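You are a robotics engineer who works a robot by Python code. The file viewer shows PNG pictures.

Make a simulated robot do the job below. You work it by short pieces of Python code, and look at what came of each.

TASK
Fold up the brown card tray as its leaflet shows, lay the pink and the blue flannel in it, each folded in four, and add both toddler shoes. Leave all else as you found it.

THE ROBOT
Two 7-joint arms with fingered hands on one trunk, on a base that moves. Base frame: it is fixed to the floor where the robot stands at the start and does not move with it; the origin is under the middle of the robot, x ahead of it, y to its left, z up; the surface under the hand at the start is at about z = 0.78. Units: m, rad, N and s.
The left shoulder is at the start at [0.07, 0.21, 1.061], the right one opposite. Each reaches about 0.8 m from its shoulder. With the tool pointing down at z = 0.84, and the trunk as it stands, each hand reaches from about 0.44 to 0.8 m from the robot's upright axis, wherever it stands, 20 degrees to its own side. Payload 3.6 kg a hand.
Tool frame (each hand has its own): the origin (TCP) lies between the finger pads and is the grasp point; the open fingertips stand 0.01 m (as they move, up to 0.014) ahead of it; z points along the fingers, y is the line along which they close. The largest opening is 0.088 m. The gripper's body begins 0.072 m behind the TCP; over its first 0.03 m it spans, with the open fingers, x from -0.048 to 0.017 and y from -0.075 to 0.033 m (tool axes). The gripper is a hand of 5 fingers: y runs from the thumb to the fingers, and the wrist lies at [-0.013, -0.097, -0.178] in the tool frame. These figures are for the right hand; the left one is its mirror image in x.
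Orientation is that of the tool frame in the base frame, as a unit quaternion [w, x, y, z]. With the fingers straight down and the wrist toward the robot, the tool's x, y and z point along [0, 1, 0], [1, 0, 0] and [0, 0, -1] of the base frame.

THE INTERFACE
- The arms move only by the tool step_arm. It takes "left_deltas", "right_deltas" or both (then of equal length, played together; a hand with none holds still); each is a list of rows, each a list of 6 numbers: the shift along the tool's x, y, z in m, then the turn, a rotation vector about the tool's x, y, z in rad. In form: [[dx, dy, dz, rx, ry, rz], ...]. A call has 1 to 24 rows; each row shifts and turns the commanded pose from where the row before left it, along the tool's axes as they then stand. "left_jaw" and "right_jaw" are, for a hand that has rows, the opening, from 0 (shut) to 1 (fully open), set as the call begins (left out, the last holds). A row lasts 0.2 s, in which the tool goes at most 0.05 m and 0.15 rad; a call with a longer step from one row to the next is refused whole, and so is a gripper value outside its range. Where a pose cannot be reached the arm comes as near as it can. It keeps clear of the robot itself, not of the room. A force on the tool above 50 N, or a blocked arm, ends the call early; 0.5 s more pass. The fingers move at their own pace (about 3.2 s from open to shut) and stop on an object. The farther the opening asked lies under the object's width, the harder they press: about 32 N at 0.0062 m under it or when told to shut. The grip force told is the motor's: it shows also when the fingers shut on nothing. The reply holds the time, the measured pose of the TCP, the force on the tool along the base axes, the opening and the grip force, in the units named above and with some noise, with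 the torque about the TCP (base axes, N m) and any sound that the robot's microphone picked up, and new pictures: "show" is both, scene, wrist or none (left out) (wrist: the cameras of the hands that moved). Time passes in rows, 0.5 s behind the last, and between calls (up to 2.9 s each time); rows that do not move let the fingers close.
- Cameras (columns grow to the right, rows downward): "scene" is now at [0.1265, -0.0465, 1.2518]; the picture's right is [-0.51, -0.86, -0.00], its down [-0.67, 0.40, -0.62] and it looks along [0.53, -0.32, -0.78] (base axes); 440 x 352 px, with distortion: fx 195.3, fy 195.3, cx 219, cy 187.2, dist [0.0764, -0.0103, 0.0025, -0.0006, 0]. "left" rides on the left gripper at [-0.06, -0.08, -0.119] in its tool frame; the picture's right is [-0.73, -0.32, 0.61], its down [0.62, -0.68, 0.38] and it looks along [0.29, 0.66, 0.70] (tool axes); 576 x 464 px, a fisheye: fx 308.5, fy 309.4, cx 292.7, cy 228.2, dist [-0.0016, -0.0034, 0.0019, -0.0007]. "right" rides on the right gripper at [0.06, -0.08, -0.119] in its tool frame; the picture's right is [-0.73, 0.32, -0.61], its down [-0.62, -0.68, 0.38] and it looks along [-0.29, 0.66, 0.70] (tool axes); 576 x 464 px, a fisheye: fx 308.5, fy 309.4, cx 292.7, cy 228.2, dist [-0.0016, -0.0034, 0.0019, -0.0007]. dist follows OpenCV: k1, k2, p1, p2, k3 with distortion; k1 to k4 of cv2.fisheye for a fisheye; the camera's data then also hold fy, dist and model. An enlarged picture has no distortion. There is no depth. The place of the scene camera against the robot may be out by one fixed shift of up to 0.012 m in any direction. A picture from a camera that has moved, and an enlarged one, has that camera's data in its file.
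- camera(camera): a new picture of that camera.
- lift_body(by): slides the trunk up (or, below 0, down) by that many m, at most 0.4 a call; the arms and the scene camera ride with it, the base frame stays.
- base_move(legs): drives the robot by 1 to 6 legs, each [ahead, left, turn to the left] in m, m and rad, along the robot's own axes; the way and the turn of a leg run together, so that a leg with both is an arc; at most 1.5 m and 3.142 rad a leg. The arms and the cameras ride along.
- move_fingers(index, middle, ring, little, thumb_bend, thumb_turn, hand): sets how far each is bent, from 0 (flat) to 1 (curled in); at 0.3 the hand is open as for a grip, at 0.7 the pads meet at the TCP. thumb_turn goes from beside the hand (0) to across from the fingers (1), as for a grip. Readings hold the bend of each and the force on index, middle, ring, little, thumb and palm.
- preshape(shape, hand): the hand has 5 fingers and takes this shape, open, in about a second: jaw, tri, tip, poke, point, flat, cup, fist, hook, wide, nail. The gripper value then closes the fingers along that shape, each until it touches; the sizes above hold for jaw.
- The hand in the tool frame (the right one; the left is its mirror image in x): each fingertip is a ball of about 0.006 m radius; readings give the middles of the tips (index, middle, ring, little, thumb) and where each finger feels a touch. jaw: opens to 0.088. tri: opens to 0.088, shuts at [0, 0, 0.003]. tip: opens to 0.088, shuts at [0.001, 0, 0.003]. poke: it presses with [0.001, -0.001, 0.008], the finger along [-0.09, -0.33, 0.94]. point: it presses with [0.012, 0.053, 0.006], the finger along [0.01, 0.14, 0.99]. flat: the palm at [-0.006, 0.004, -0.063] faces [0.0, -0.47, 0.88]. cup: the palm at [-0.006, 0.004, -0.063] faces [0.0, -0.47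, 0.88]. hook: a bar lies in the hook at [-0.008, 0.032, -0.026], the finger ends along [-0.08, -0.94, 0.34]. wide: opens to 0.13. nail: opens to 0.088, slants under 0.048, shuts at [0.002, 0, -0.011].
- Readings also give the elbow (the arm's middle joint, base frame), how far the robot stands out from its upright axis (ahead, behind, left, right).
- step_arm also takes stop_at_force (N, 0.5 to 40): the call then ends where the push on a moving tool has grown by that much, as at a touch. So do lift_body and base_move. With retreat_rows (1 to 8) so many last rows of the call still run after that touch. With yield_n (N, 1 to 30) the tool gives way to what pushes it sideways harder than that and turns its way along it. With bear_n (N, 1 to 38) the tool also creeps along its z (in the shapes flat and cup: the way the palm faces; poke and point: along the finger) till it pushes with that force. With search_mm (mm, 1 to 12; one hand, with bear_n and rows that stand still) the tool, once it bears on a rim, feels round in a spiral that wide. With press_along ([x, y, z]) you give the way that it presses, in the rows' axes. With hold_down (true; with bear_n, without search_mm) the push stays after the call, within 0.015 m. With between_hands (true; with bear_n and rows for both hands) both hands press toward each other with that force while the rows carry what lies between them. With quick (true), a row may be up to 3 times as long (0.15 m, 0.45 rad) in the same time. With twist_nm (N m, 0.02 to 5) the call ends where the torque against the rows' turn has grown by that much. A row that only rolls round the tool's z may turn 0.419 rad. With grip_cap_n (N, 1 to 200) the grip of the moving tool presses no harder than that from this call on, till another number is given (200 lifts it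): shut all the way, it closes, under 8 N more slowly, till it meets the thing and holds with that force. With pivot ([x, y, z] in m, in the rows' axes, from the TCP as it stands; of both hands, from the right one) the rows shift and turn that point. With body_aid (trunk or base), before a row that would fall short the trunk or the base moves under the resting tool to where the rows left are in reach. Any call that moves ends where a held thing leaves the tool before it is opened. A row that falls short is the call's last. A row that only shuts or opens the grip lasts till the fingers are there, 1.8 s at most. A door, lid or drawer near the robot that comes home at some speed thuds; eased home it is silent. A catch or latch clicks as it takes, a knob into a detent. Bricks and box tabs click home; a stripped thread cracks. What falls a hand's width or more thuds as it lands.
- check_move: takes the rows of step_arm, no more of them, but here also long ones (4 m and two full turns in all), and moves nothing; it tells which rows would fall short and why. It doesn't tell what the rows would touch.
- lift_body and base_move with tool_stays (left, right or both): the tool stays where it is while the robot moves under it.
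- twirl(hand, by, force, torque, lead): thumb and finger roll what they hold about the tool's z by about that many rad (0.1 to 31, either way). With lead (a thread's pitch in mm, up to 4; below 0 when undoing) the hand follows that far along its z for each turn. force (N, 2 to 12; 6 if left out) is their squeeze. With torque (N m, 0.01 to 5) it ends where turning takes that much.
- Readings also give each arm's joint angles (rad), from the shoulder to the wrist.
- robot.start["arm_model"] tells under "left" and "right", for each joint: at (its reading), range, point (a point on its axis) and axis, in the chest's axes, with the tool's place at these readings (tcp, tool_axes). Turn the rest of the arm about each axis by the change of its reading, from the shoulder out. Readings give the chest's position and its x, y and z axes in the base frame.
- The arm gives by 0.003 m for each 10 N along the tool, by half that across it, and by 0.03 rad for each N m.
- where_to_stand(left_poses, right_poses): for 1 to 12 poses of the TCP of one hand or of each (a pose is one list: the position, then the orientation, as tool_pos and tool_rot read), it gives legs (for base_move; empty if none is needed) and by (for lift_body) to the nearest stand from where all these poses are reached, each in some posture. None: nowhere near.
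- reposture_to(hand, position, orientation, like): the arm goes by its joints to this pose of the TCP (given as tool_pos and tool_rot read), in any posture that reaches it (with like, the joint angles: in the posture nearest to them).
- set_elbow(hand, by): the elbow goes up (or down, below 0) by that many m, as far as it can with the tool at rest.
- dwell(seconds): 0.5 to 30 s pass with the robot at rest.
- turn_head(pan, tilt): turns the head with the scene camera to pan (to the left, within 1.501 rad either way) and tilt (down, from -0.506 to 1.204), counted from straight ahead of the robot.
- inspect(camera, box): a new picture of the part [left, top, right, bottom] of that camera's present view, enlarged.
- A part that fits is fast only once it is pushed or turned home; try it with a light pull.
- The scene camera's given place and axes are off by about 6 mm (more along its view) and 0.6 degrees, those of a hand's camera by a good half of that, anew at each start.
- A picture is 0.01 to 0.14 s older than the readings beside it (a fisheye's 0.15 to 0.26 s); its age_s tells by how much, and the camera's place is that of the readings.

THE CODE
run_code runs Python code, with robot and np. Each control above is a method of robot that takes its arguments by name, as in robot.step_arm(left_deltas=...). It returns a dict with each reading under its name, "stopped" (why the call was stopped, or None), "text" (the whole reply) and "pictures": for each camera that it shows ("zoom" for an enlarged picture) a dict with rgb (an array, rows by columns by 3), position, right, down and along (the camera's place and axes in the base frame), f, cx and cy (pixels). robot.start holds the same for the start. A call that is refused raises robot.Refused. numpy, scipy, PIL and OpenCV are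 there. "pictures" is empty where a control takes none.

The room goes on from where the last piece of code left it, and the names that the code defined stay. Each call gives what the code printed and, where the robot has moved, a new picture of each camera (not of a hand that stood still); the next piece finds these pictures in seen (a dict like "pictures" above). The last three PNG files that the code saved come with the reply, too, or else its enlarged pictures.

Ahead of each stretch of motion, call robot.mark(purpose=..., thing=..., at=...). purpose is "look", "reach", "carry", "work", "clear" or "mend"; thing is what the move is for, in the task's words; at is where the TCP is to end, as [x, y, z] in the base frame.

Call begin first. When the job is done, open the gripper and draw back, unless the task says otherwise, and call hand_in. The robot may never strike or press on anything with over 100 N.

Request:
begin()

```text
The code runs in /workdir/runs/start0.
time: 0.0
left_tool_pos: [0.5686, -0.0139, 1.0846]
left_tool_rot: [-0.001, 0.707, 0.707, -0.001]
left_ft_force: [0.0, 0.0, 0.0]
left_ft_torque: [0.0, 0.0, 0.0]
left_width: 0.0877
left_grip_force: 0.0
left_shape: jaw
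left_bend: [0.3, 0.3, 0.3, 0.3, 0.3, 0.97]
left_finger forces: [0.1, 0.0, 0.1, 0.0, 0.0, 0.0]
left_fingertips: [[-0.0045, 0.049, 0.0017], [0.0099, 0.051, 0.0026], [0.023, 0.0501, 0.0], [0.0359, 0.048, -0.0163], [-0.0004, -0.0508, 0.0007]]
left_joint angles: [2.347, 0.173, -2.025, 1.401, 1.785, -1.173, 1.157]
left_elbow: [0.298, 0.237, 1.267]
right_tool_pos: [0.3169, -0.4721, 0.9435]
right_tool_rot: [-0.001, 0.707, 0.707, 0.0]
right_ft_force: [0.0, 0.0, 0.0]
right_ft_torque: [0.0, 0.0, 0.0]
right_width: 0.0877
right_grip_force: 0.1
right_shape: jaw
right_bend: [0.3, 0.3, 0.3, 0.3, 0.3, 0.97]
right_finger forces: [0.0, 0.0, 0.0, 0.0, 0.0, 0.1]
right_fingertips: [[0.0045, 0.0492, 0.0021], [-0.0089, 0.0499, 0.0031], [-0.0223, 0.0496, 0.0001], [-0.0355, 0.0484, -0.016], [0.0005, -0.0495, 0.001]]
right_joint angles: [-1.005, 1.028, 1.471, 2.227, 1.501, -1.412, 0.117]
right_elbow: [-0.041, -0.488, 0.987]
trunk travel left (down, up): [-0.597, 0.343]
robot x, y, heading: [0.0041, -0.0002, -0.003]
stands out: [0.63, 0.27, 0.31, 0.56]
chest position: [0.0018, -0.0017, 1.0613]
chest axes: [[1.0, 0.0, -0.0017], [0.0, 1.0, 0.0016], [0.0017, -0.0016, 1.0]]
head pan, tilt: [-0.539, 0.901]
at 0 s; pictures: scene, right, left
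```

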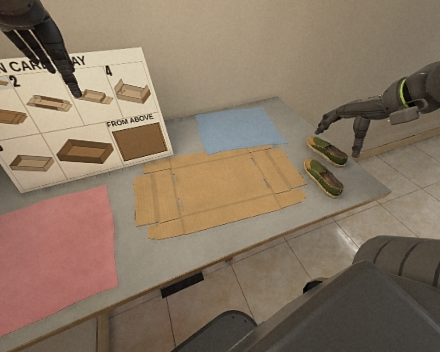

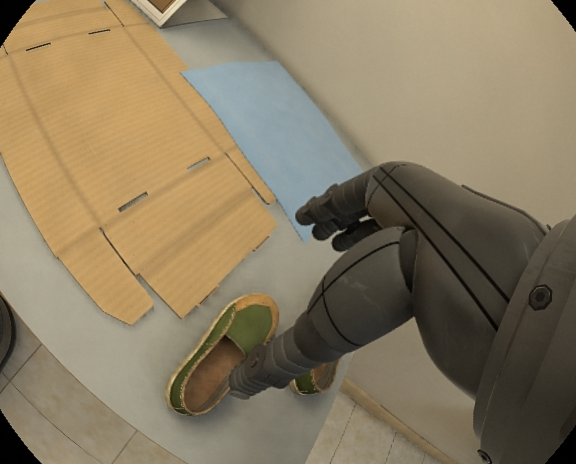

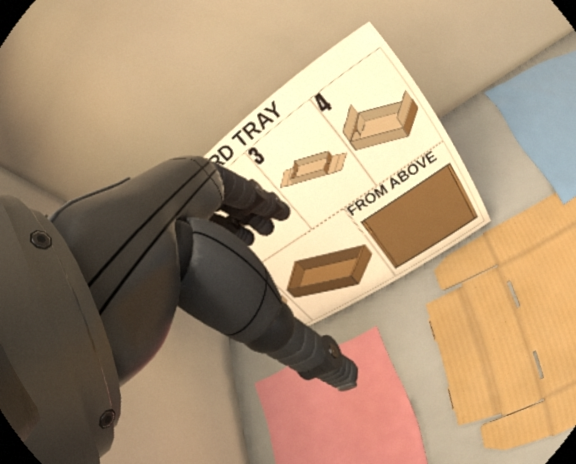

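```python
print(robot.start.keys())
for k,v in robot.start.items():
    if k not in ('pictures','text'): print(k, v)
for k,v in robot.start['pictures'].items():
    print(k, {a:b for a,b in v.items() if a!='rgb'})
r=robot.inspect(camera='scene', box=[0,40,180,200])
print(r['text'])
print({a:b for a,b in r['pictures']['zoom'].items() if a!='rgb'}, r['pictures']['zoom']['rgb'].shape)
r=robot.inspect(camera='scene', box=[120,120,320,260])
r=robot.inspect(camera='left', box=[190,10,500,330])
```

```text
dict_keys(['stopped', 'text', 'time', 'left_tool_pos', 'left_tool_rot', 'left_ft_force', 'left_ft_torque', 'left_width', 'left_grip_force', 'left_shape', 'left_bend', 'left_finger forces', 'left_fingertips', 'left_joint angles', 'left_elbow', 'right_tool_pos', 'right_tool_rot', 'right_ft_force', 'right_ft_torque', 'right_width', 'right_grip_force', 'right_shape', 'right_bend', 'right_finger forces', 'right_fingertips', 'right_joint angles', 'right_elbow', 'trunk travel left (down, up)', 'robot x, y, heading', 'stands out', 'chest position', 'chest axes', 'head pan, tilt', 'pictures', 'arm_model'])
stopped None
time 0.0
left_tool_pos [0.5686, -0.0139, 1.0846]
left_tool_rot [-0.001, 0.707, 0.707, -0.001]
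left_ft_force [0.0, 0.0, 0.0]
left_ft_torque [0.0, 0.0, 0.0]
left_width 0.0877
left_grip_force 0.0
left_shape jaw
left_bend [0.3, 0.3, 0.3, 0.3, 0.3, 0.97]
left_finger forces [0.1, 0.0, 0.1, 0.0, 0.0, 0.0]
left_fingertips [[-0.0045, 0.049, 0.0017], [0.0099, 0.051, 0.0026], [0.023, 0.0501, 0.0], [0.0359, 0.048, -0.0163], [-0.0004, -0.0508, 0.0007]]
left_joint angles [2.347, 0.173, -2.025, 1.401, 1.785, -1.173, 1.157]
left_elbow [0.298, 0.237, 1.267]
right_tool_pos [0.3169, -0.4721, 0.9435]
right_tool_rot [-0.001, 0.707, 0.707, 0.0]
right_ft_force [0.0, 0.0, 0.0]
right_ft_torque [0.0, 0.0, 0.0]
right_width 0.0877
right_grip_force 0.1
right_shape jaw
right_bend [0.3, 0.3, 0.3, 0.3, 0.3, 0.97]
right_finger forces [0.0, 0.0, 0.0, 0.0, 0.0, 0.1]
right_fingertips [[0.0045, 0.0492, 0.0021], [-0.0089, 0.0499, 0.0031], [-0.0223, 0.0496, 0.0001], [-0.0355, 0.0484, -0.016], [0.0005, -0.0495, 0.001]]
right_joint angles [-1.005, 1.028, 1.471, 2.227, 1.501, -1.412, 0.117]
right_elbow [-0.041, -0.488, 0.987]
trunk travel left (down, up) [-0.597, 0.343]
robot x, y, heading [0.0041, -0.0002, -0.003]
stands out [0.63, 0.27, 0.31, 0.56]
chest position [0.0018, -0.0017, 1.0613]
chest axes [[1.0, 0.0, -0.0017], [0.0, 1.0, 0.0016], [0.0017, -0.0016, 1.0]]
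head pan, tilt [-0.539, 0.901]
arm_model {'left': {'at': [2.34799, 0.17279, -2.02406, 1.4022, 1.786, -1.17321, 1.1568], 'range': [[-1.15192, 2.96706], [-0.40143, 2.56563], [-2.56563, 2.56563], [0.03491, 2.51327], [-2.86234, 2.86234], [-1.41372, 1.41372], [-3.00197, 3.00197]], 'point': [[0.0682, 0.1441, 0.0], [0.0682, 0.212, -0.0001], [0.1327, 0.2279, 0.0636], [0.2954, 0.2393, 0.2063], [0.3628, 0.1699, 0.2194], [0.4676, 0.0027, 0.203], [0.5008, 0.0026, 0.1592]], 'axis': [[0.0, -1.0, 0.0016], [-0.7025, 0.0012, 0.7117], [-0.7011, -0.173, -0.6918], [0.5781, 0.4302, -0.6934], [-0.5293, 0.8444, 0.0827], [-0.7302, -0.4037, -0.5513], [-0.6033, 0.0023, 0.7975]], 'slides': [False, False, False, False, False, False, False], 'tcp': [0.5648, -0.0104, 0.0254], 'tool_axes': [[0.0002, 1.0, -0.0027], [1.0, -0.0002, 0.0019], [0.0019, -0.0027, -1.0]]}, 'right': {'at': [-1.00531, 1.02852, 1.47096, 2.22704, 1.50029, -1.4118, 0.11676], 'range': [[-1.15192, 2.96706], [-0.40143, 2.56563], [-2.56563, 2.56563], [0.03491, 2.51327], [-2.86234, 2.86234], [-1.41372, 1.41372], [-3.00197, 3.00197]], 'point': [[0.0682, -0.1406, 0.0005], [0.0682, -0.2086, 0.0006], [0.0281, -0.2874, -0.0248], [-0.0429, -0.4864, -0.0731], [0.0426, -0.5044, -0.0295], [0.2163, -0.4813, 0.0626], [0.2495, -0.4814, 0.0188]], 'axis': [[0.0, -1.0, 0.0016], [-0.5373, 0.0014, 0.8434], [-0.4353, -0.857, -0.2759], [-0.4626, -0.05, 0.8851], [0.8775, 0.1166, 0.4652], [0.0935, -0.993, 0.0724], [0.6034, -0.0014, -0.7975]], 'slides': [False, False, False, False, False, False, False], 'tcp': [0.3136, -0.469, -0.115], 'tool_axes': [[-0.0007, 1.0, -0.0022], [1.0, 0.0007, 0.0019], [0.0019, -0.0022, -1.0]]}}
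scene {'position': array([ 0.1265, -0.0465,  1.2518]), 'right': array([-5.137e-01, -8.580e-01, -5.000e-04]), 'down': array([-0.6731,  0.4034, -0.6198]), 'along': array([ 0.532 , -0.318 , -0.7848]), 'f': 195.3, 'cx': 219.0, 'cy': 187.2, 'fy': 195.3, 'dist': array([ 0.0764, -0.0103,  0.0025, -0.0006,  0.    ]), 'model': 'radial', 'age_s': 0.03}
right {'position': array([ 0.2373, -0.4129,  1.0636]), 'right': array([ 0.325 , -0.7264,  0.6055]), 'down': array([-0.6812, -0.624 , -0.3829]), 'along': array([ 0.656 , -0.288 , -0.6976]), 'f': 308.5, 'cx': 292.7, 'cy': 228.2, 'fy': 309.4, 'dist': array([-0.0016, -0.0034,  0.0019, -0.0007]), 'model': 'fisheye', 'age_s': 0.225}
left {'position': array([ 0.4896, -0.0733,  1.2041]), 'right': array([-0.3233, -0.726 , -0.607 ]), 'down': array([-0.6827,  0.6231, -0.3817]), 'along': array([ 0.6553,  0.291 , -0.697 ]), 'f': 308.5, 'cx': 292.7, 'cy': 228.2, 'fy': 309.4, 'dist': array([-0.0016, -0.0034,  0.0019, -0.0007]), 'model': 'fisheye', 'age_s': 0.202}
2.26 times; it has an f, cx and cy of its own
{'position': array([ 0.1265, -0.0465,  1.2518]), 'right': array([-5.137e-01, -8.580e-01, -5.000e-04]), 'down': array([-0.6731,  0.4034, -0.6198]), 'along': array([ 0.532 , -0.318 , -0.7848]), 'f': 441.9, 'cx': 493.2, 'cy': 321.8, 'age_s': 0.03} (351, 440, 3)
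at 0 s; pictures: 002_zoom.png, 003_zoom.png, 004_zoom.png
```

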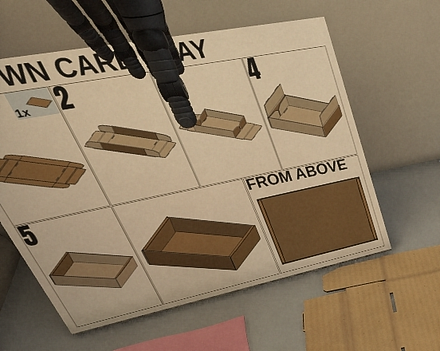

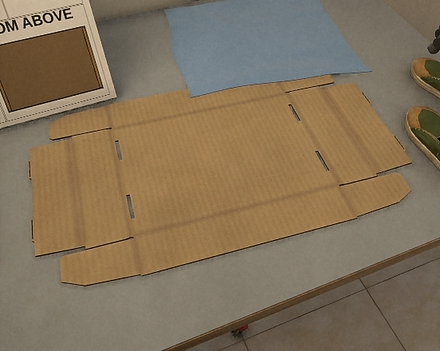

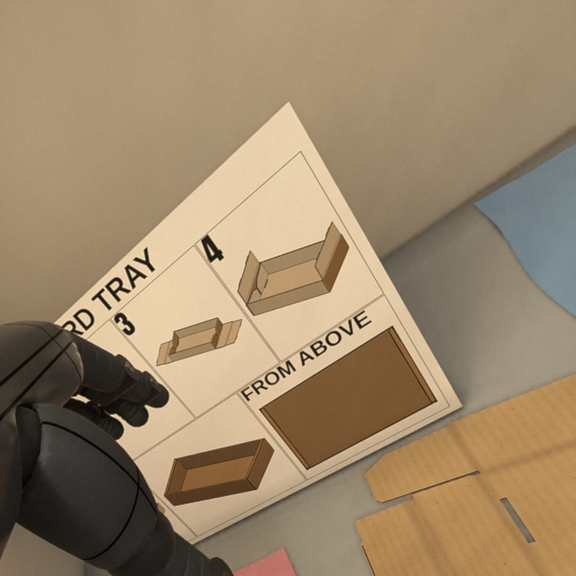

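```python
from PIL import Image
import cv2
def zoom(cam, box, name=None, scale=2):
    r=robot.inspect(camera=cam, box=box)
    p=r['pictures']['zoom']
    if name:
        im=Image.fromarray(p['rgb'].astype(np.uint8))
        im=im.resize((im.width*scale, im.height*scale), Image.LANCZOS); im.save(name)
    return p
a=zoom('scene',[0,70,80,135],'a.png')
b=zoom('scene',[70,65,160,135],'b.png')
c=zoom('scene',[0,125,120,195],'c.png')
```

```text
at 0 s; pictures: a.png, b.png, c.png
```

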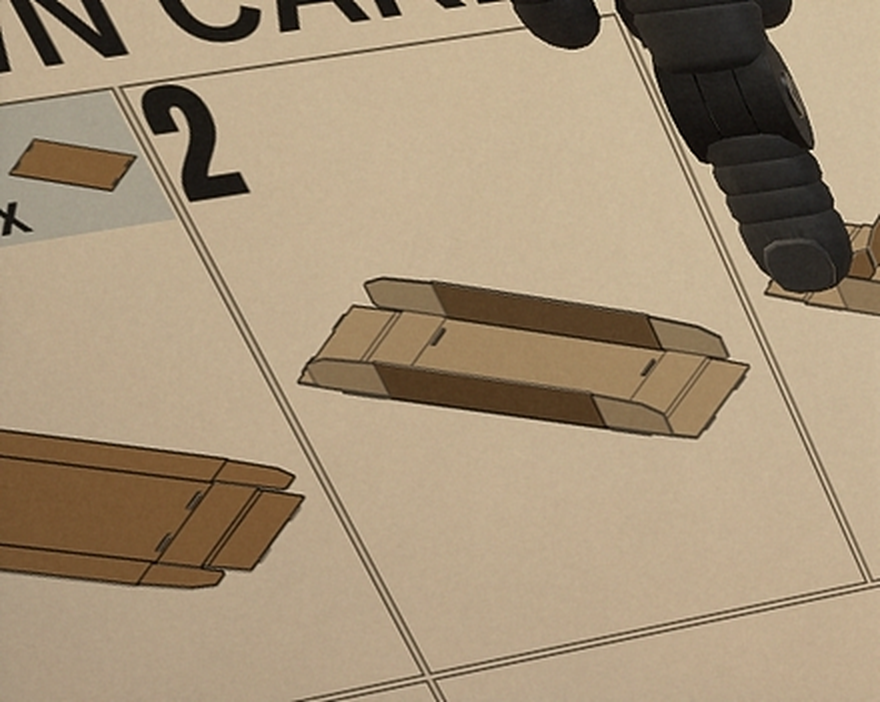

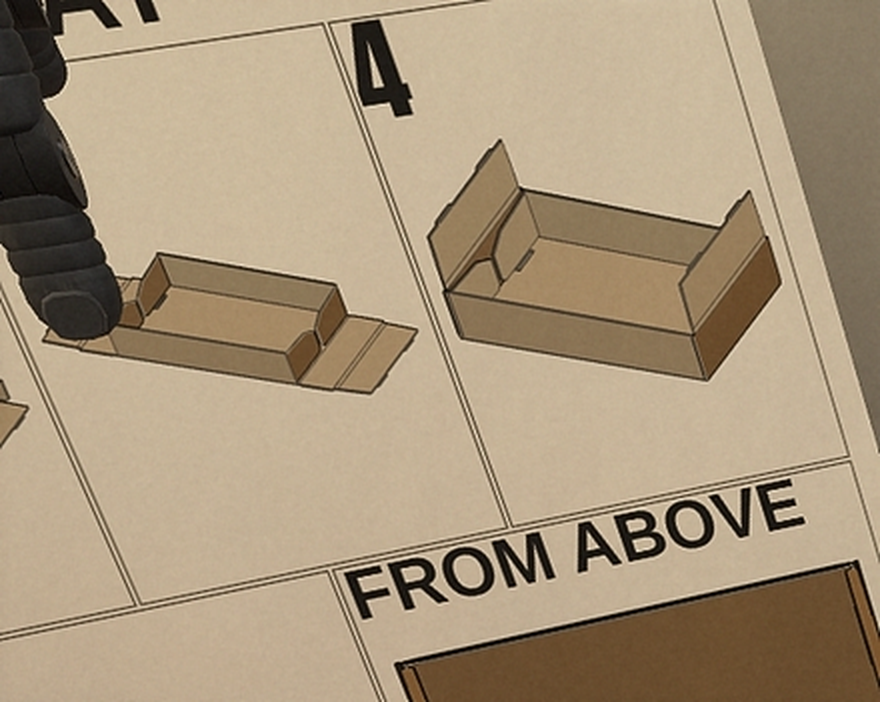

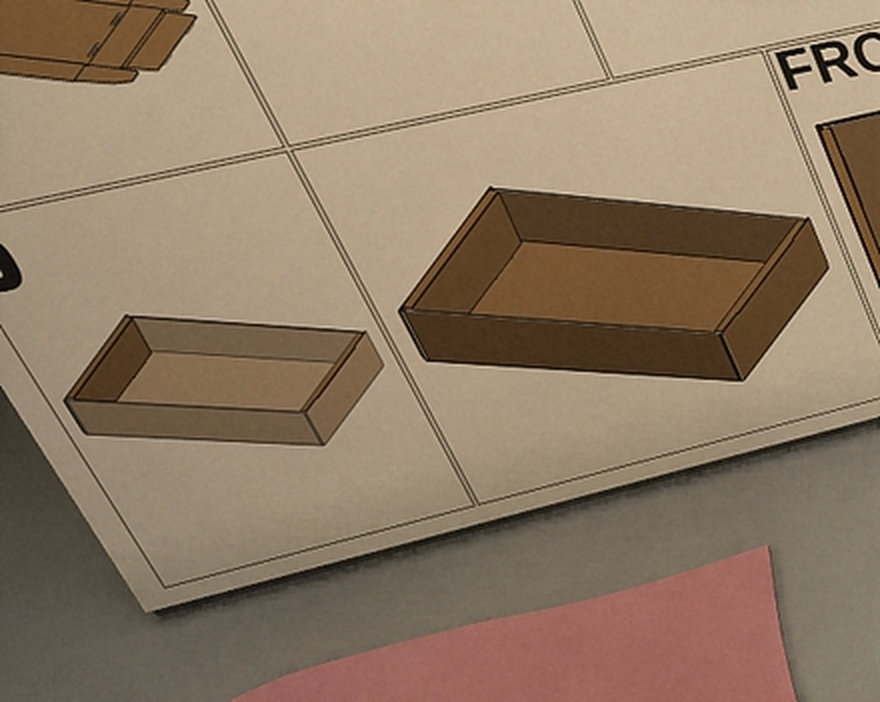

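```python
from scipy.spatial.transform import Rotation as Rot
from PIL import ImageDraw
def proj(p, P):
    P=np.asarray(P,float); sh=P.shape[:-1]; P=P.reshape(-1,3)
    d=P-p['position']
    R=np.array([p['right'],p['down'],p['along']])
    U,_,Vt=np.linalg.svd(R); R=U@Vt
    c=d@R.T
    fx=p['f']; fy=p.get('fy',fx); m=p.get('model')
    if m=='fisheye':
        r=np.hypot(c[:,0],c[:,1]); th=np.arctan2(r,c[:,2]); k=p['dist']
        td=th*(1+k[0]*th**2+k[1]*th**4+k[2]*th**6+k[3]*th**8)
        x=c[:,0]/np.maximum(r,1e-9)*td; y=c[:,1]/np.maximum(r,1e-9)*td
        bad=th>1.35
    else:
        z=np.maximum(c[:,2],1e-6); x=c[:,0]/z; y=c[:,1]/z; bad=c[:,2]<=0.01
        if m=='radial':
            k1,k2,p1,p2,k3=p['dist']; r2=x*x+y*y; bad|=r2>3.0
            f=1+k1*r2+k2*r2**2+k3*r2**3
            x,y=x*f+2*p1*x*y+p2*(r2+2*x*x), y*f+p1*(r2+2*y*y)+2*p2*x*y
    uv=np.stack([fx*x+p['cx'],fy*y+p['cy']],-1); uv[bad]=-1e4
    return uv.reshape(sh+(2,))
def ray(p,u,v):
    fx=p['f']; fy=p.get('fy',fx); m=p.get('model')
    K=np.array([[fx,0,p['cx']],[0,fy,p['cy']],[0,0,1.]])
    pt=np.array([[[u,v]]],float)
    if m=='fisheye':
        x=(u-p['cx'])/fx; y=(v-p['cy'])/fy; td=np.hypot(x,y); th=td; k=p['dist']
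        for _ in range(10): th=td/(1+k[0]*th**2+k[1]*th**4+k[2]*th**6+k[3]*th**8)
        c=np.array([x/max(td,1e-9)*np.sin(th),y/max(td,1e-9)*np.sin(th),np.cos(th)])
    elif m=='radial':
        q=cv2.undistortPointsIter(pt,K,np.array(p['dist']),None,None,(3,50,1e-9))[0,0]; c=np.array([q[0],q[1],1])
    else: c=np.array([(u-p['cx'])/fx,(v-p['cy'])/fy,1])
    R=np.array([p['right'],p['down'],p['along']]); U,_,Vt=np.linalg.svd(R); R=U@Vt
    d=c@R; return d/np.linalg.norm(d)
def unproj(p,u,v,z):
    d=ray(p,u,v); t=(z-p['position'][2])/d[2]; return p['position']+t*d
def tri(obs):
    A=np.zeros((3,3)); b=np.zeros(3)
    for p,u,v in obs:
        d=ray(p,u,v); M=np.eye(3)-np.outer(d,d); A+=M; b+=M@p['position']
    X=np.linalg.solve(A,b)
    return X,[float(np.linalg.norm(np.cross(X-p['position'],ray(p,u,v)))) for p,u,v in obs]
def topview(ps, xr, yr, z=0.78, res=0.001, name=None, grid=0.05):
    # image up = +x, left = +y
    if isinstance(ps,dict): ps=[ps]
    xs=np.arange(xr[1],xr[0],-res); ys=np.arange(yr[1],yr[0],-res)
    X,Y=np.meshgrid(xs,ys,indexing='ij'); P=np.stack([X,Y,np.full_like(X,z)],-1)
    out=np.zeros(X.shape+(3,),np.uint8)
    for p in ps:
        uv=proj(p,P).astype(np.float32); h,w=p['rgb'].shape[:2]
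        im=cv2.remap(p['rgb'].astype(np.uint8),uv[...,0],uv[...,1],cv2.INTER_CUBIC)
        ok=(uv[...,0]>=1)&(uv[...,0]<=w-2)&(uv[...,1]>=1)&(uv[...,1]<=h-2)
        out[ok]=im[ok]
    im=Image.fromarray(out); 
    if grid:
        d=ImageDraw.Draw(im,'RGBA')
        for x in np.arange(np.ceil(xr[0]/grid)*grid,xr[1],grid):
            r=(xr[1]-x)/res; d.line([(0,r),(im.width,r)],fill=(0,255,255,70)); d.text((2,r-11),'%.2f'%x,fill=(0,255,255,255))
        for y in np.arange(np.ceil(yr[0]/grid)*grid,yr[1],grid):
            c=(yr[1]-y)/res; d.line([(c,0),(c,im.height)],fill=(0,255,255,70)); d.text((c+2,2),'%.2f'%y,fill=(0,255,255,255))
    if name: im.save(name)
    return im
S0=robot.start['pictures']
topview(S0['scene'],(0.1,0.9),(-0.75,0.55),name='a.png',res=0.00125)
topview(S0['right'],(0.1,0.9),(-0.75,0.55),name='b.png',res=0.00125)
topview(S0['left'],(0.1,0.9),(-0.75,0.55),name='c.png',res=0.00125)
```

```text
at 0 s; pictures: a.png, b.png, c.png
```

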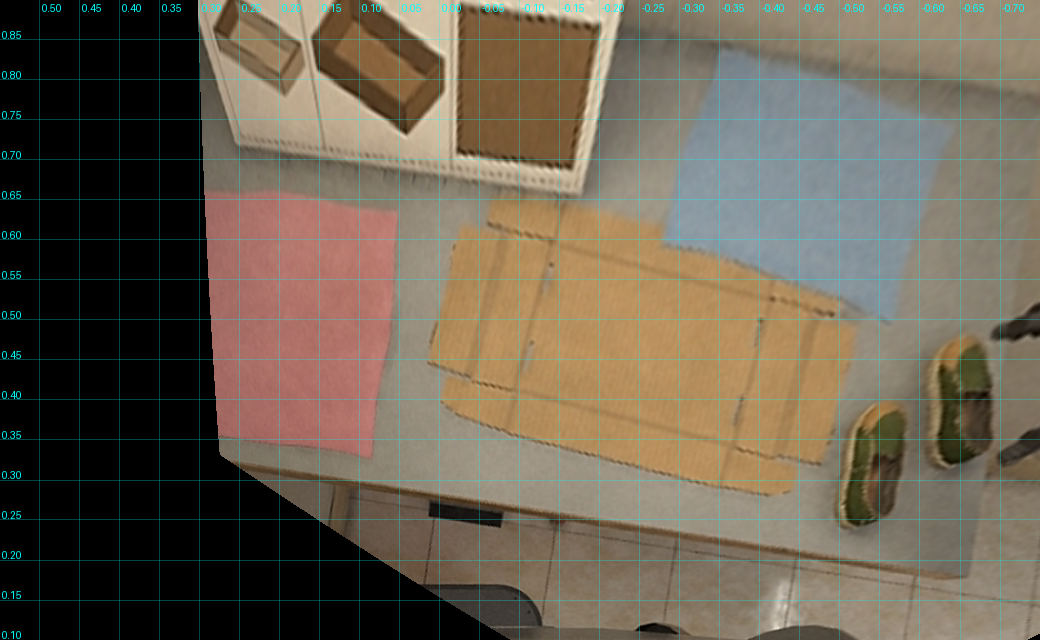

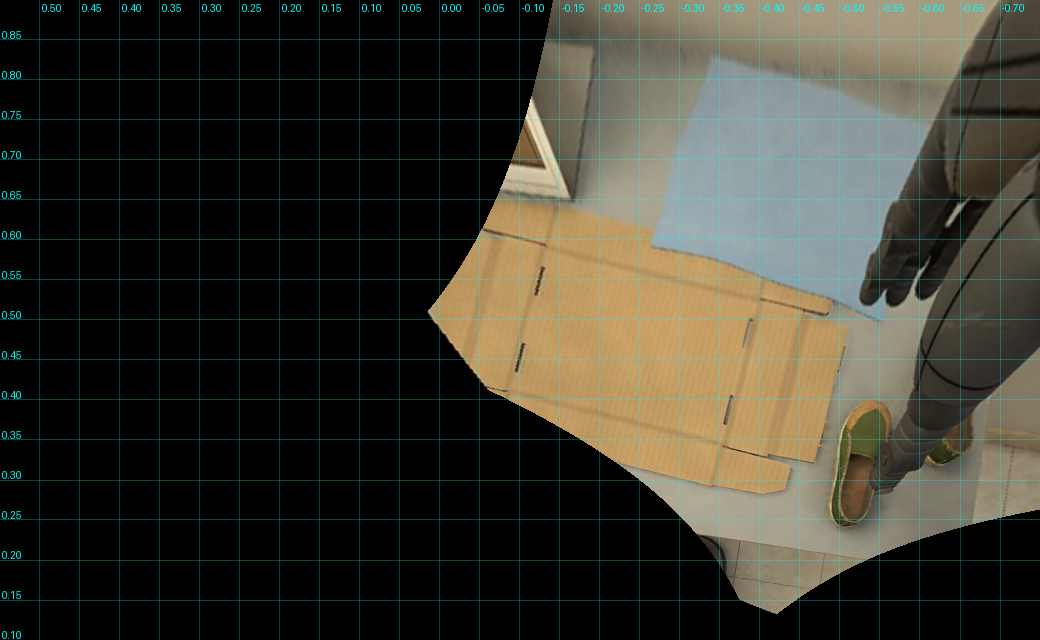

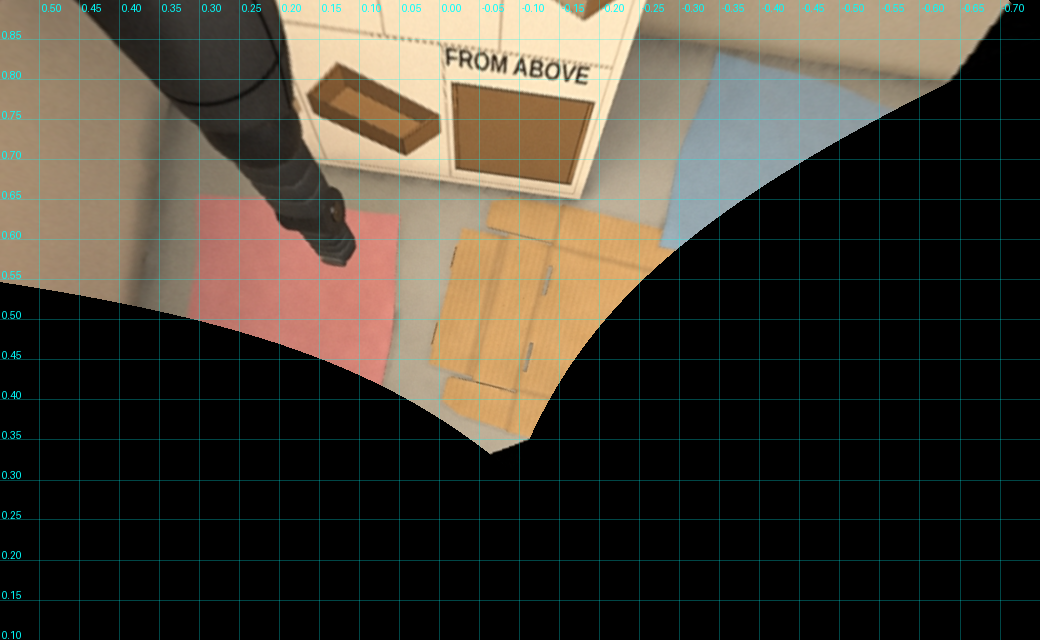

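```python
def zooms(cam, box, nx, ny):
    l,t,r,b=box; out=[]
    for i in range(nx):
        for j in range(ny):
            w=(r-l)/nx; h=(b-t)/ny
            W,H=(440,352) if cam=='scene' else (576,464)
            bb=[max(0,int(l+i*w-0.12*w)),max(0,int(t+j*h-0.12*h)),min(W,int(l+(i+1)*w+0.12*w)),min(H,int(t+(j+1)*h+0.12*h))]
            out.append(robot.inspect(camera=cam,box=bb)['pictures']['zoom'])
    return out
Zs=zooms('scene',[110,90,400,260],5,4)
Zr=zooms('right',[0,0,380,430],4,4)
topview([S0['scene']]+Zs,(0.2,0.88),(-0.72,0.08),name='a.png',res=0.0006)
topview([S0['right']]+Zr,(0.2,0.88),(-0.72,0.08),name='b.png',res=0.0006)
```

```text
at 0 s; pictures: a.png, b.png
```

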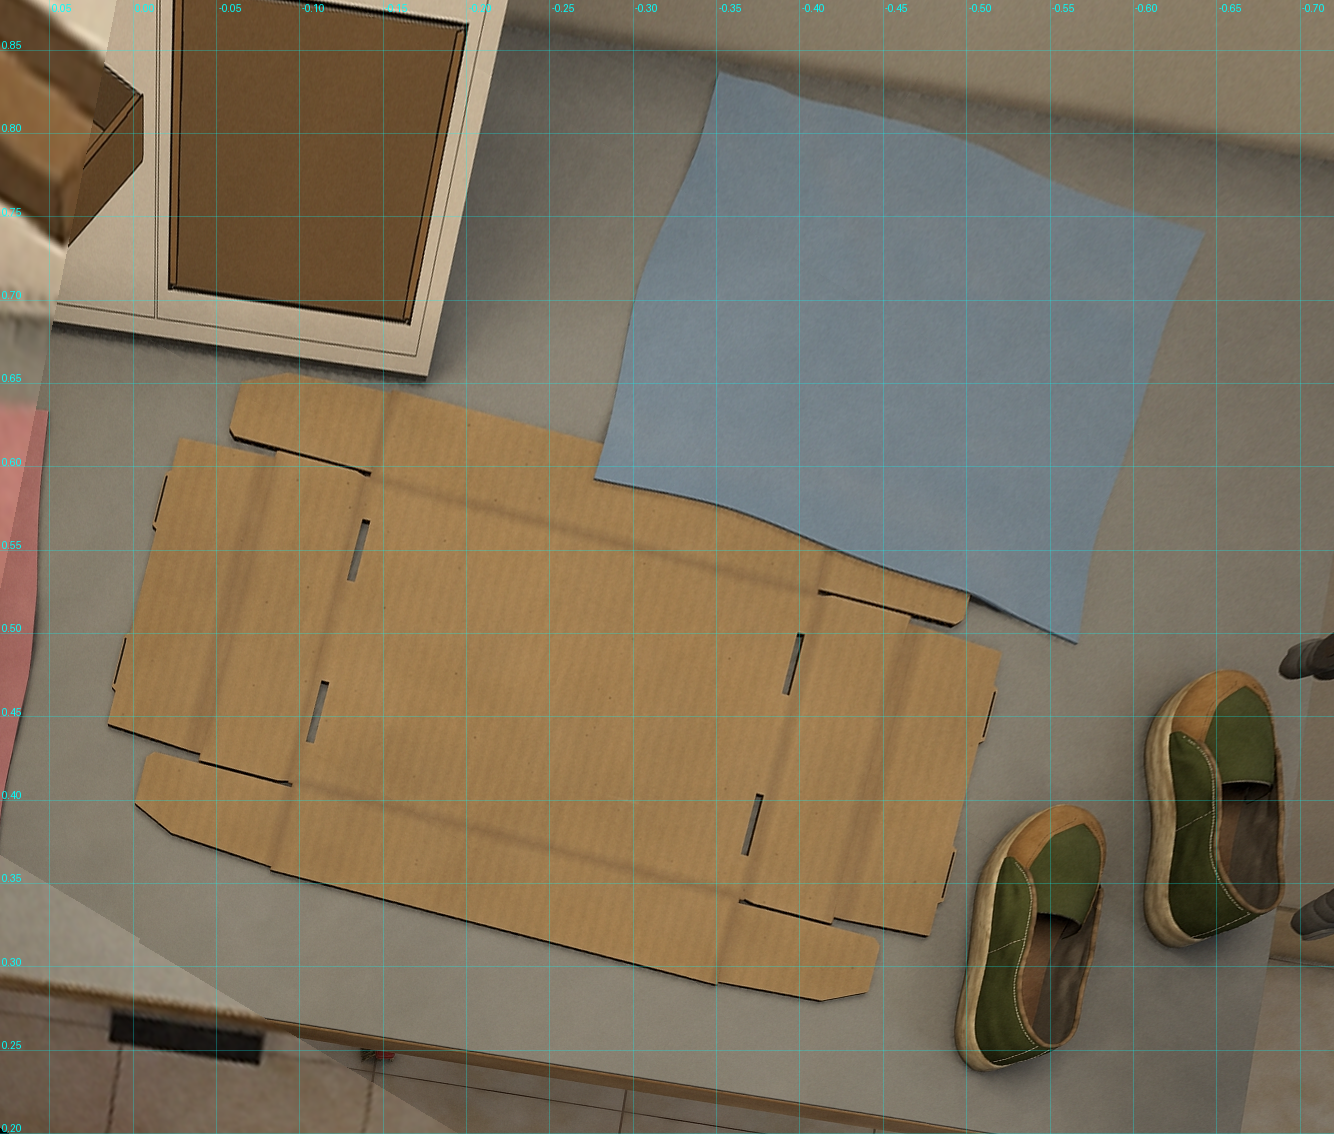

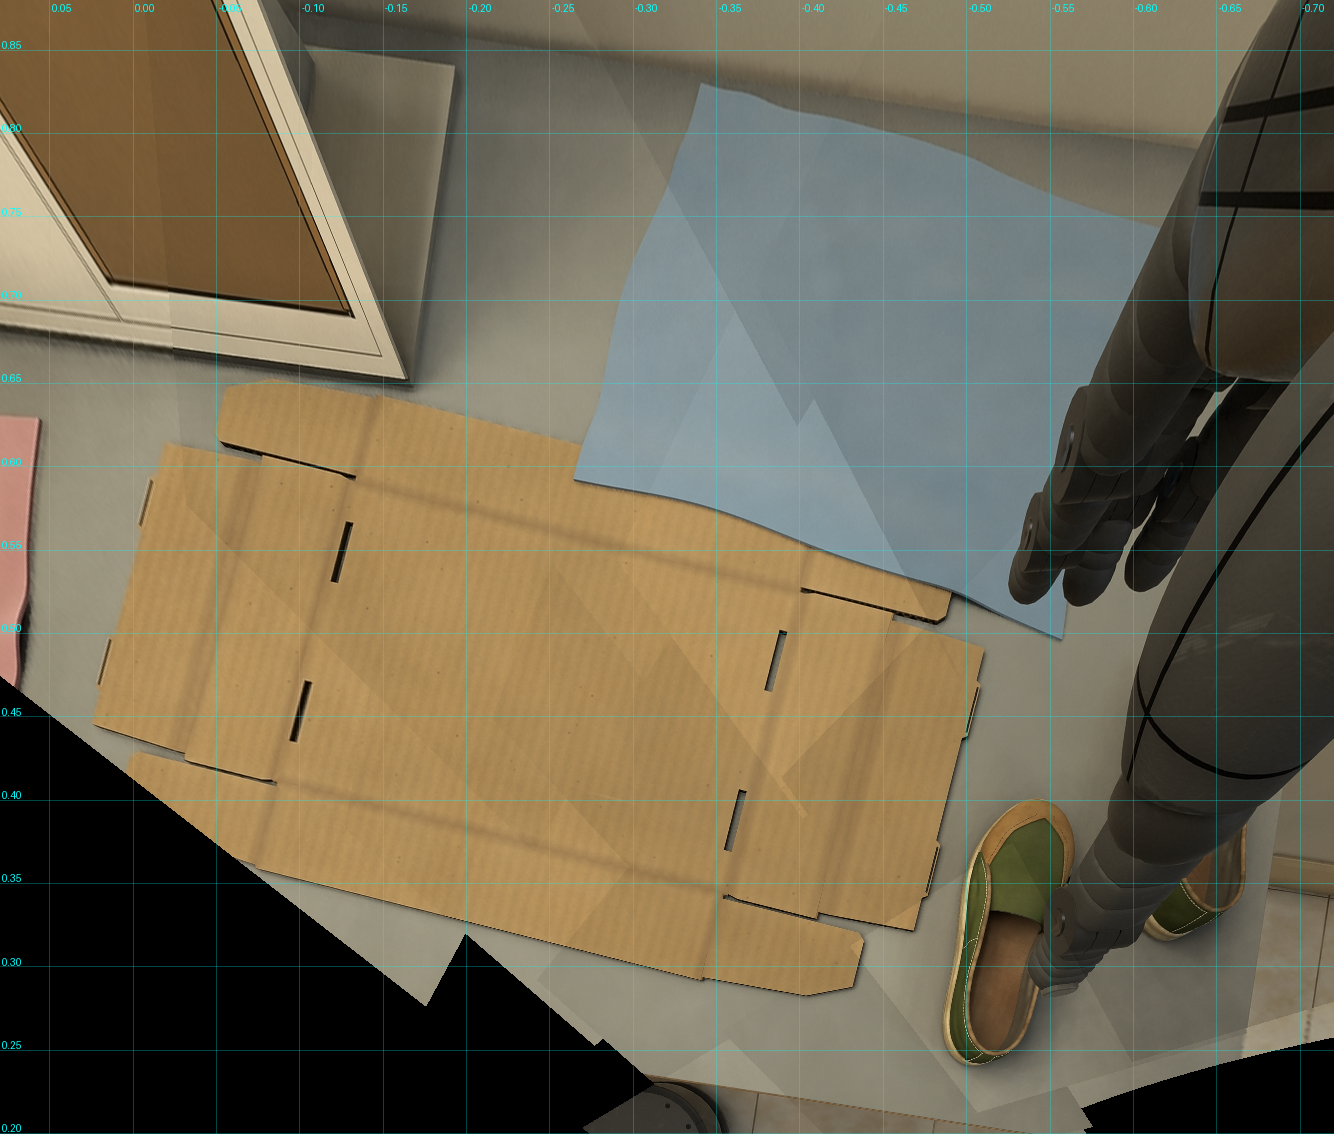

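```python
a=zoom('right',[160,220,290,330],'a.png')
b=zoom('right',[50,190,190,330],'b.png')
c=zoom('left',[410,240,560,460],'c.png')
```

```text
at 0 s; pictures: a.png, b.png, c.png
```

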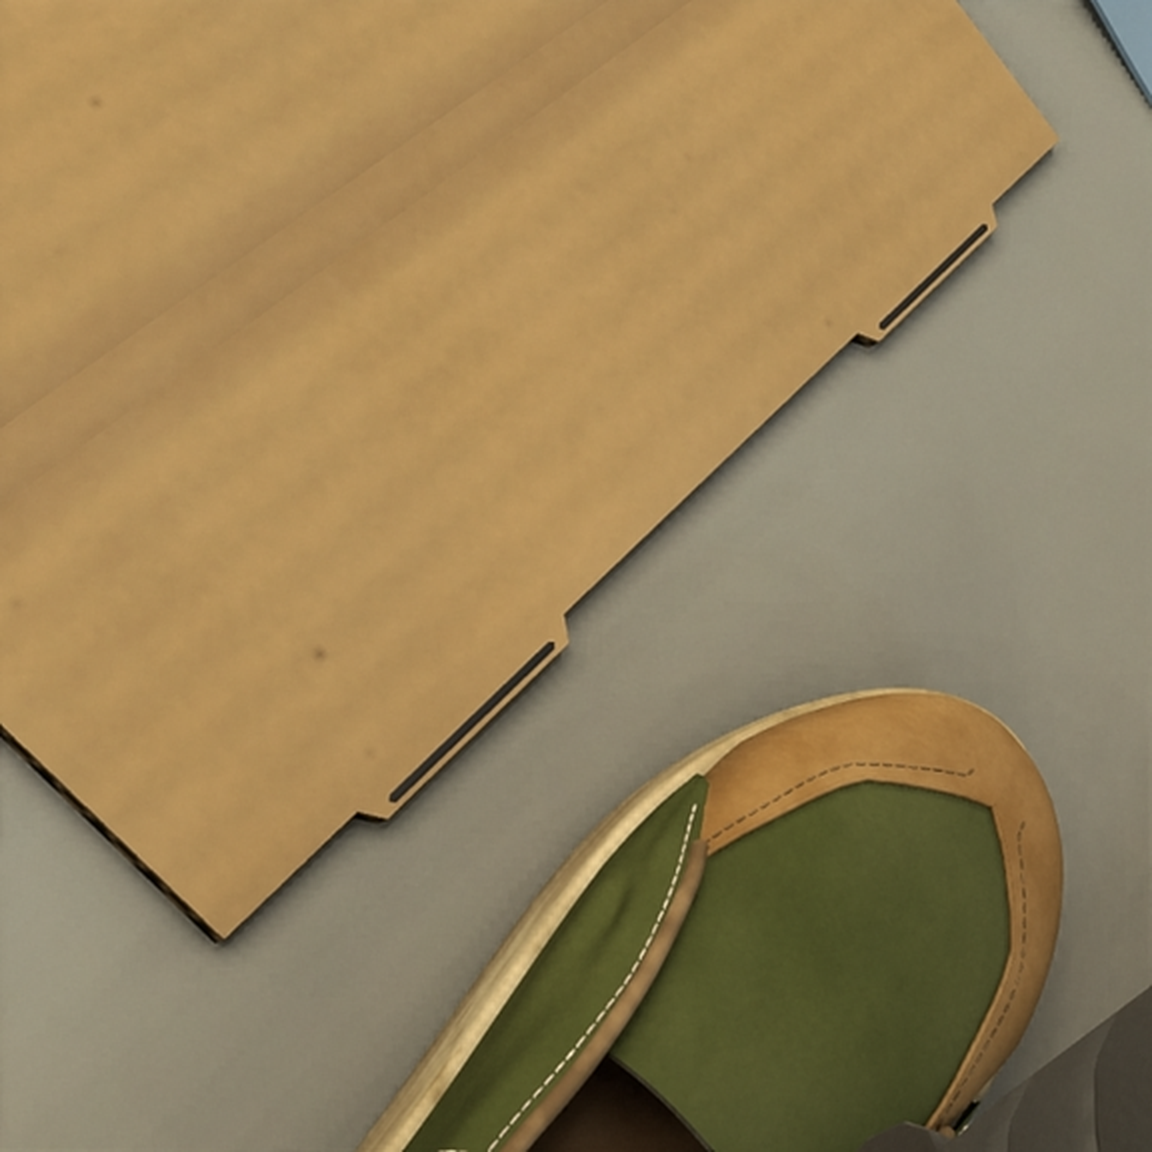

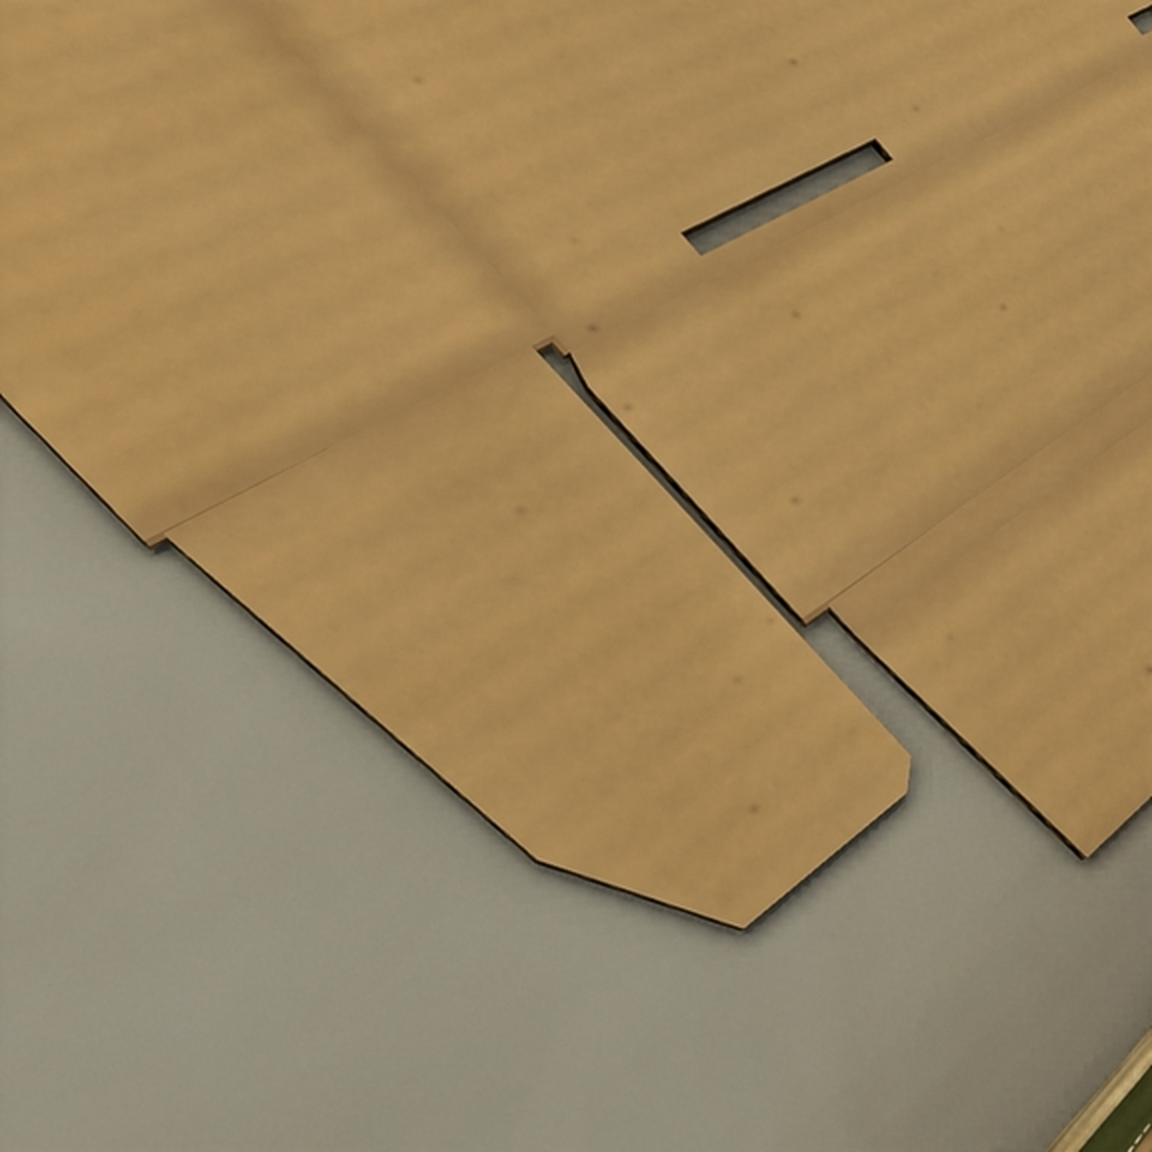

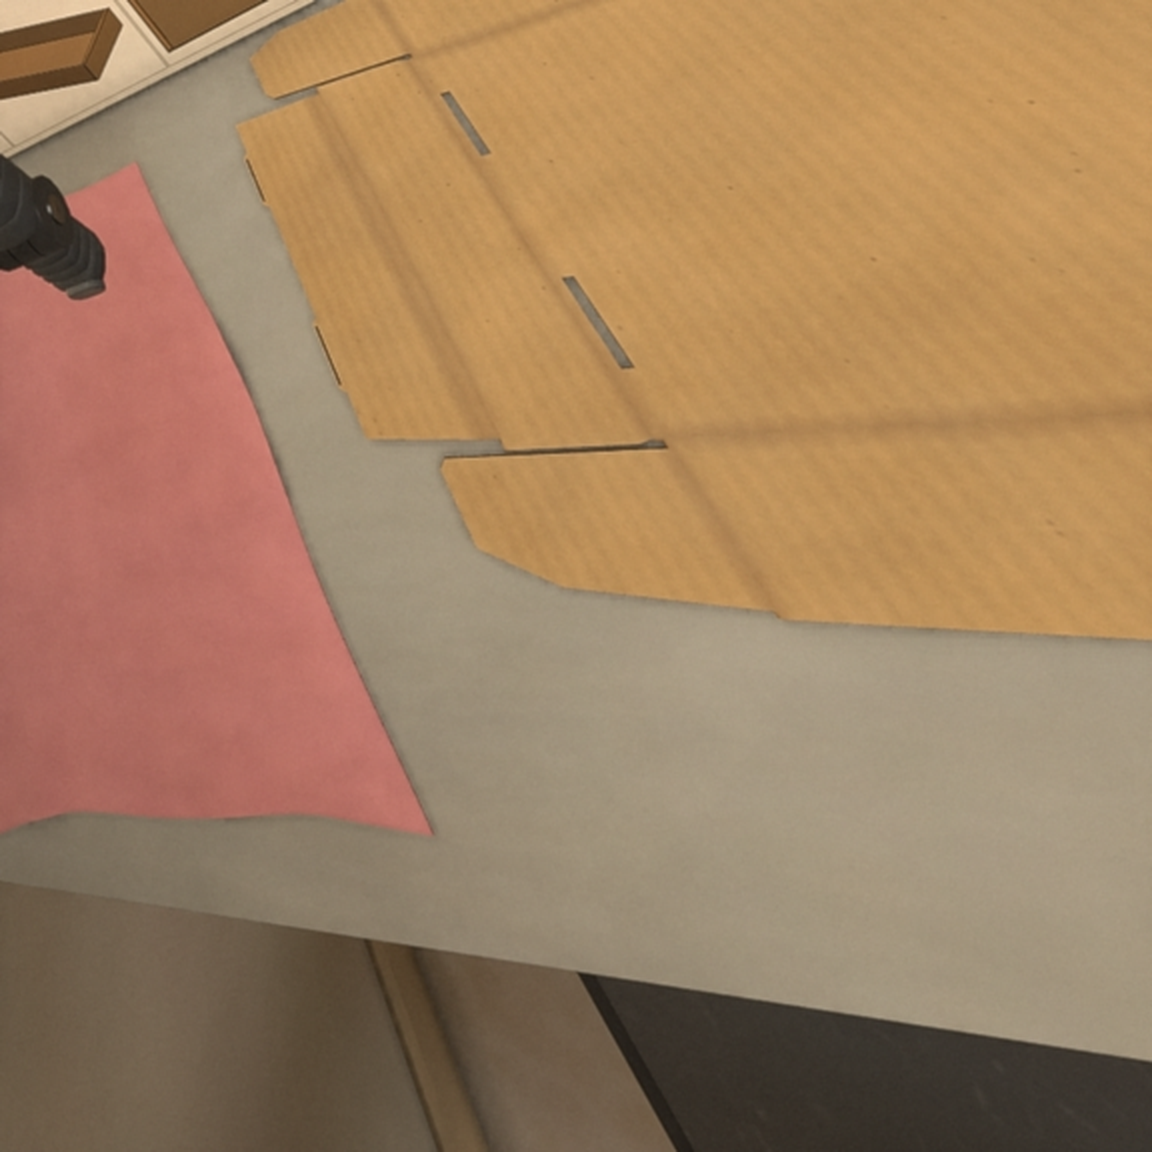

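```python
def zoom_at(cam, P, half=30, base=None):
    base=base or robot.camera(camera=cam)['pictures'][cam]
    u,v=proj(base,np.array(P)); W,H=(440,352) if cam=='scene' else (576,464)
    bb=[int(max(0,u-half*1.25)),int(max(0,v-half)),int(min(W,u+half*1.25)),int(min(H,v+half))]
    return robot.inspect(camera=cam,box=bb)['pictures']['zoom']
p=zoom_at('right',[0.61,-0.08,0.78],25,S0['right'])
topview(p,(0.56,0.68),(-0.16,-0.02),name='a.png',res=0.00015,grid=0.01)
p=zoom_at('scene',[0.40,-0.05,0.78],30,S0['scene'])
topview(p,(0.34,0.48),(-0.12,0.03),name='b.png',res=0.00015,grid=0.01)
p=zoom_at('right',[0.51,-0.45,0.78],40,S0['right'])
topview(p,(0.44,0.56),(-0.53,-0.37),name='c.png',res=0.00015,grid=0.01)
```

```text
at 0 s; pictures: a.png, b.png, c.png
```

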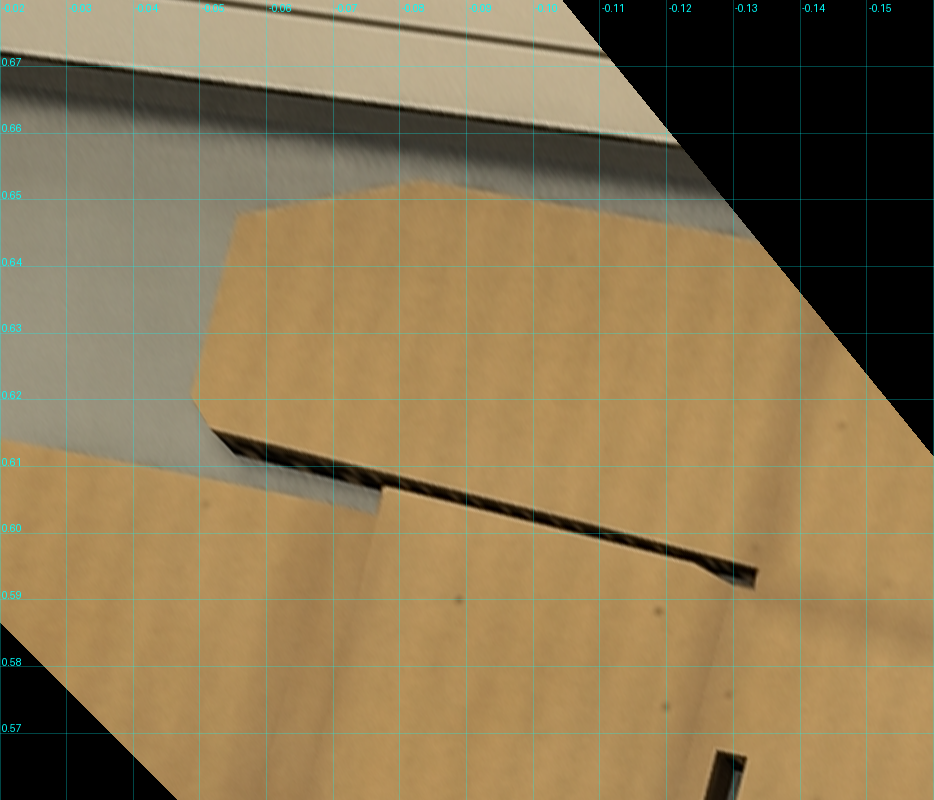

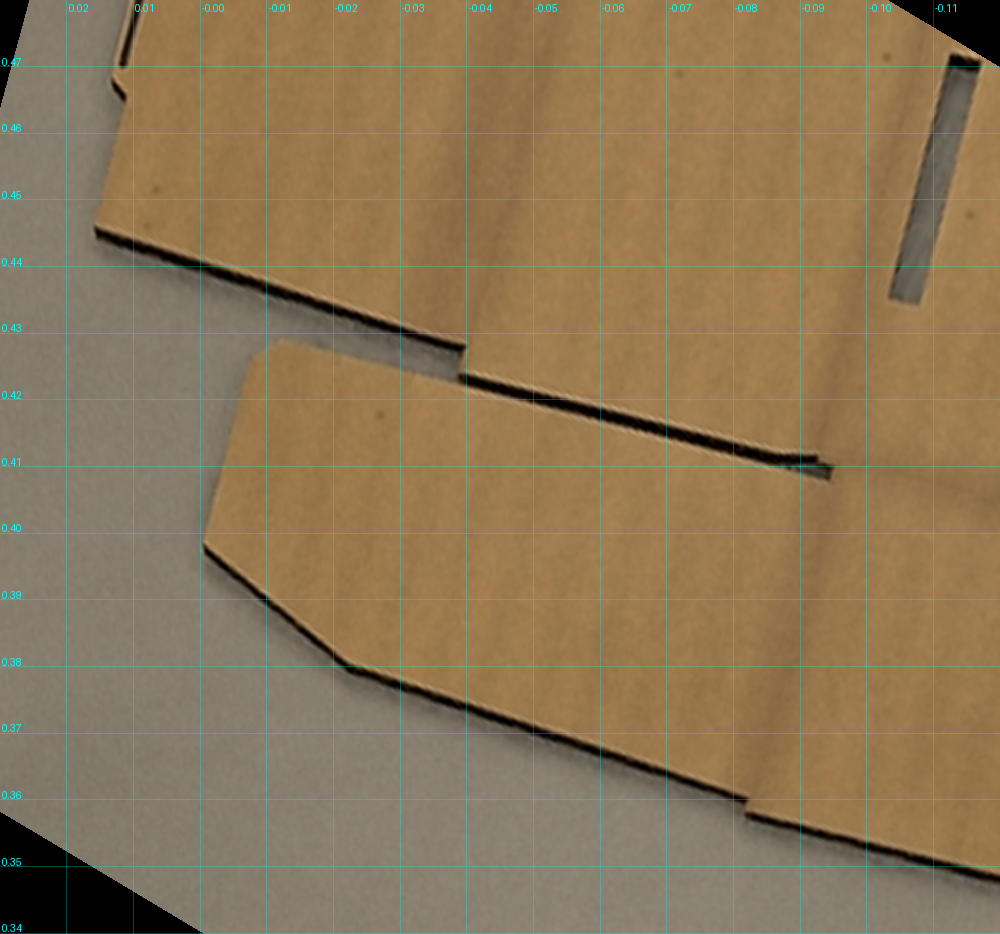

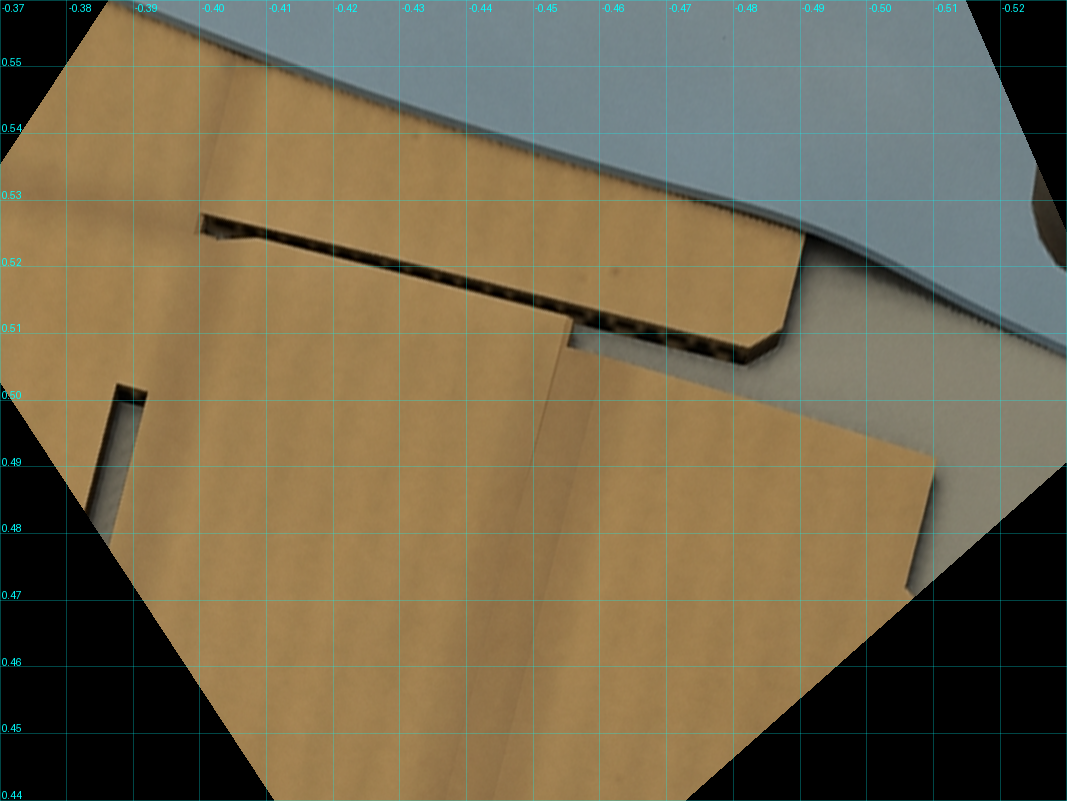

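```python
a=zoom('scene',[305,60,440,175],'a.png')
b=zoom('right',[200,140,460,420],'b.png')
c=zoom('scene',[0,0,125,105],'c.png')
```

```text
at 0 s; pictures: a.png, b.png, c.png
```

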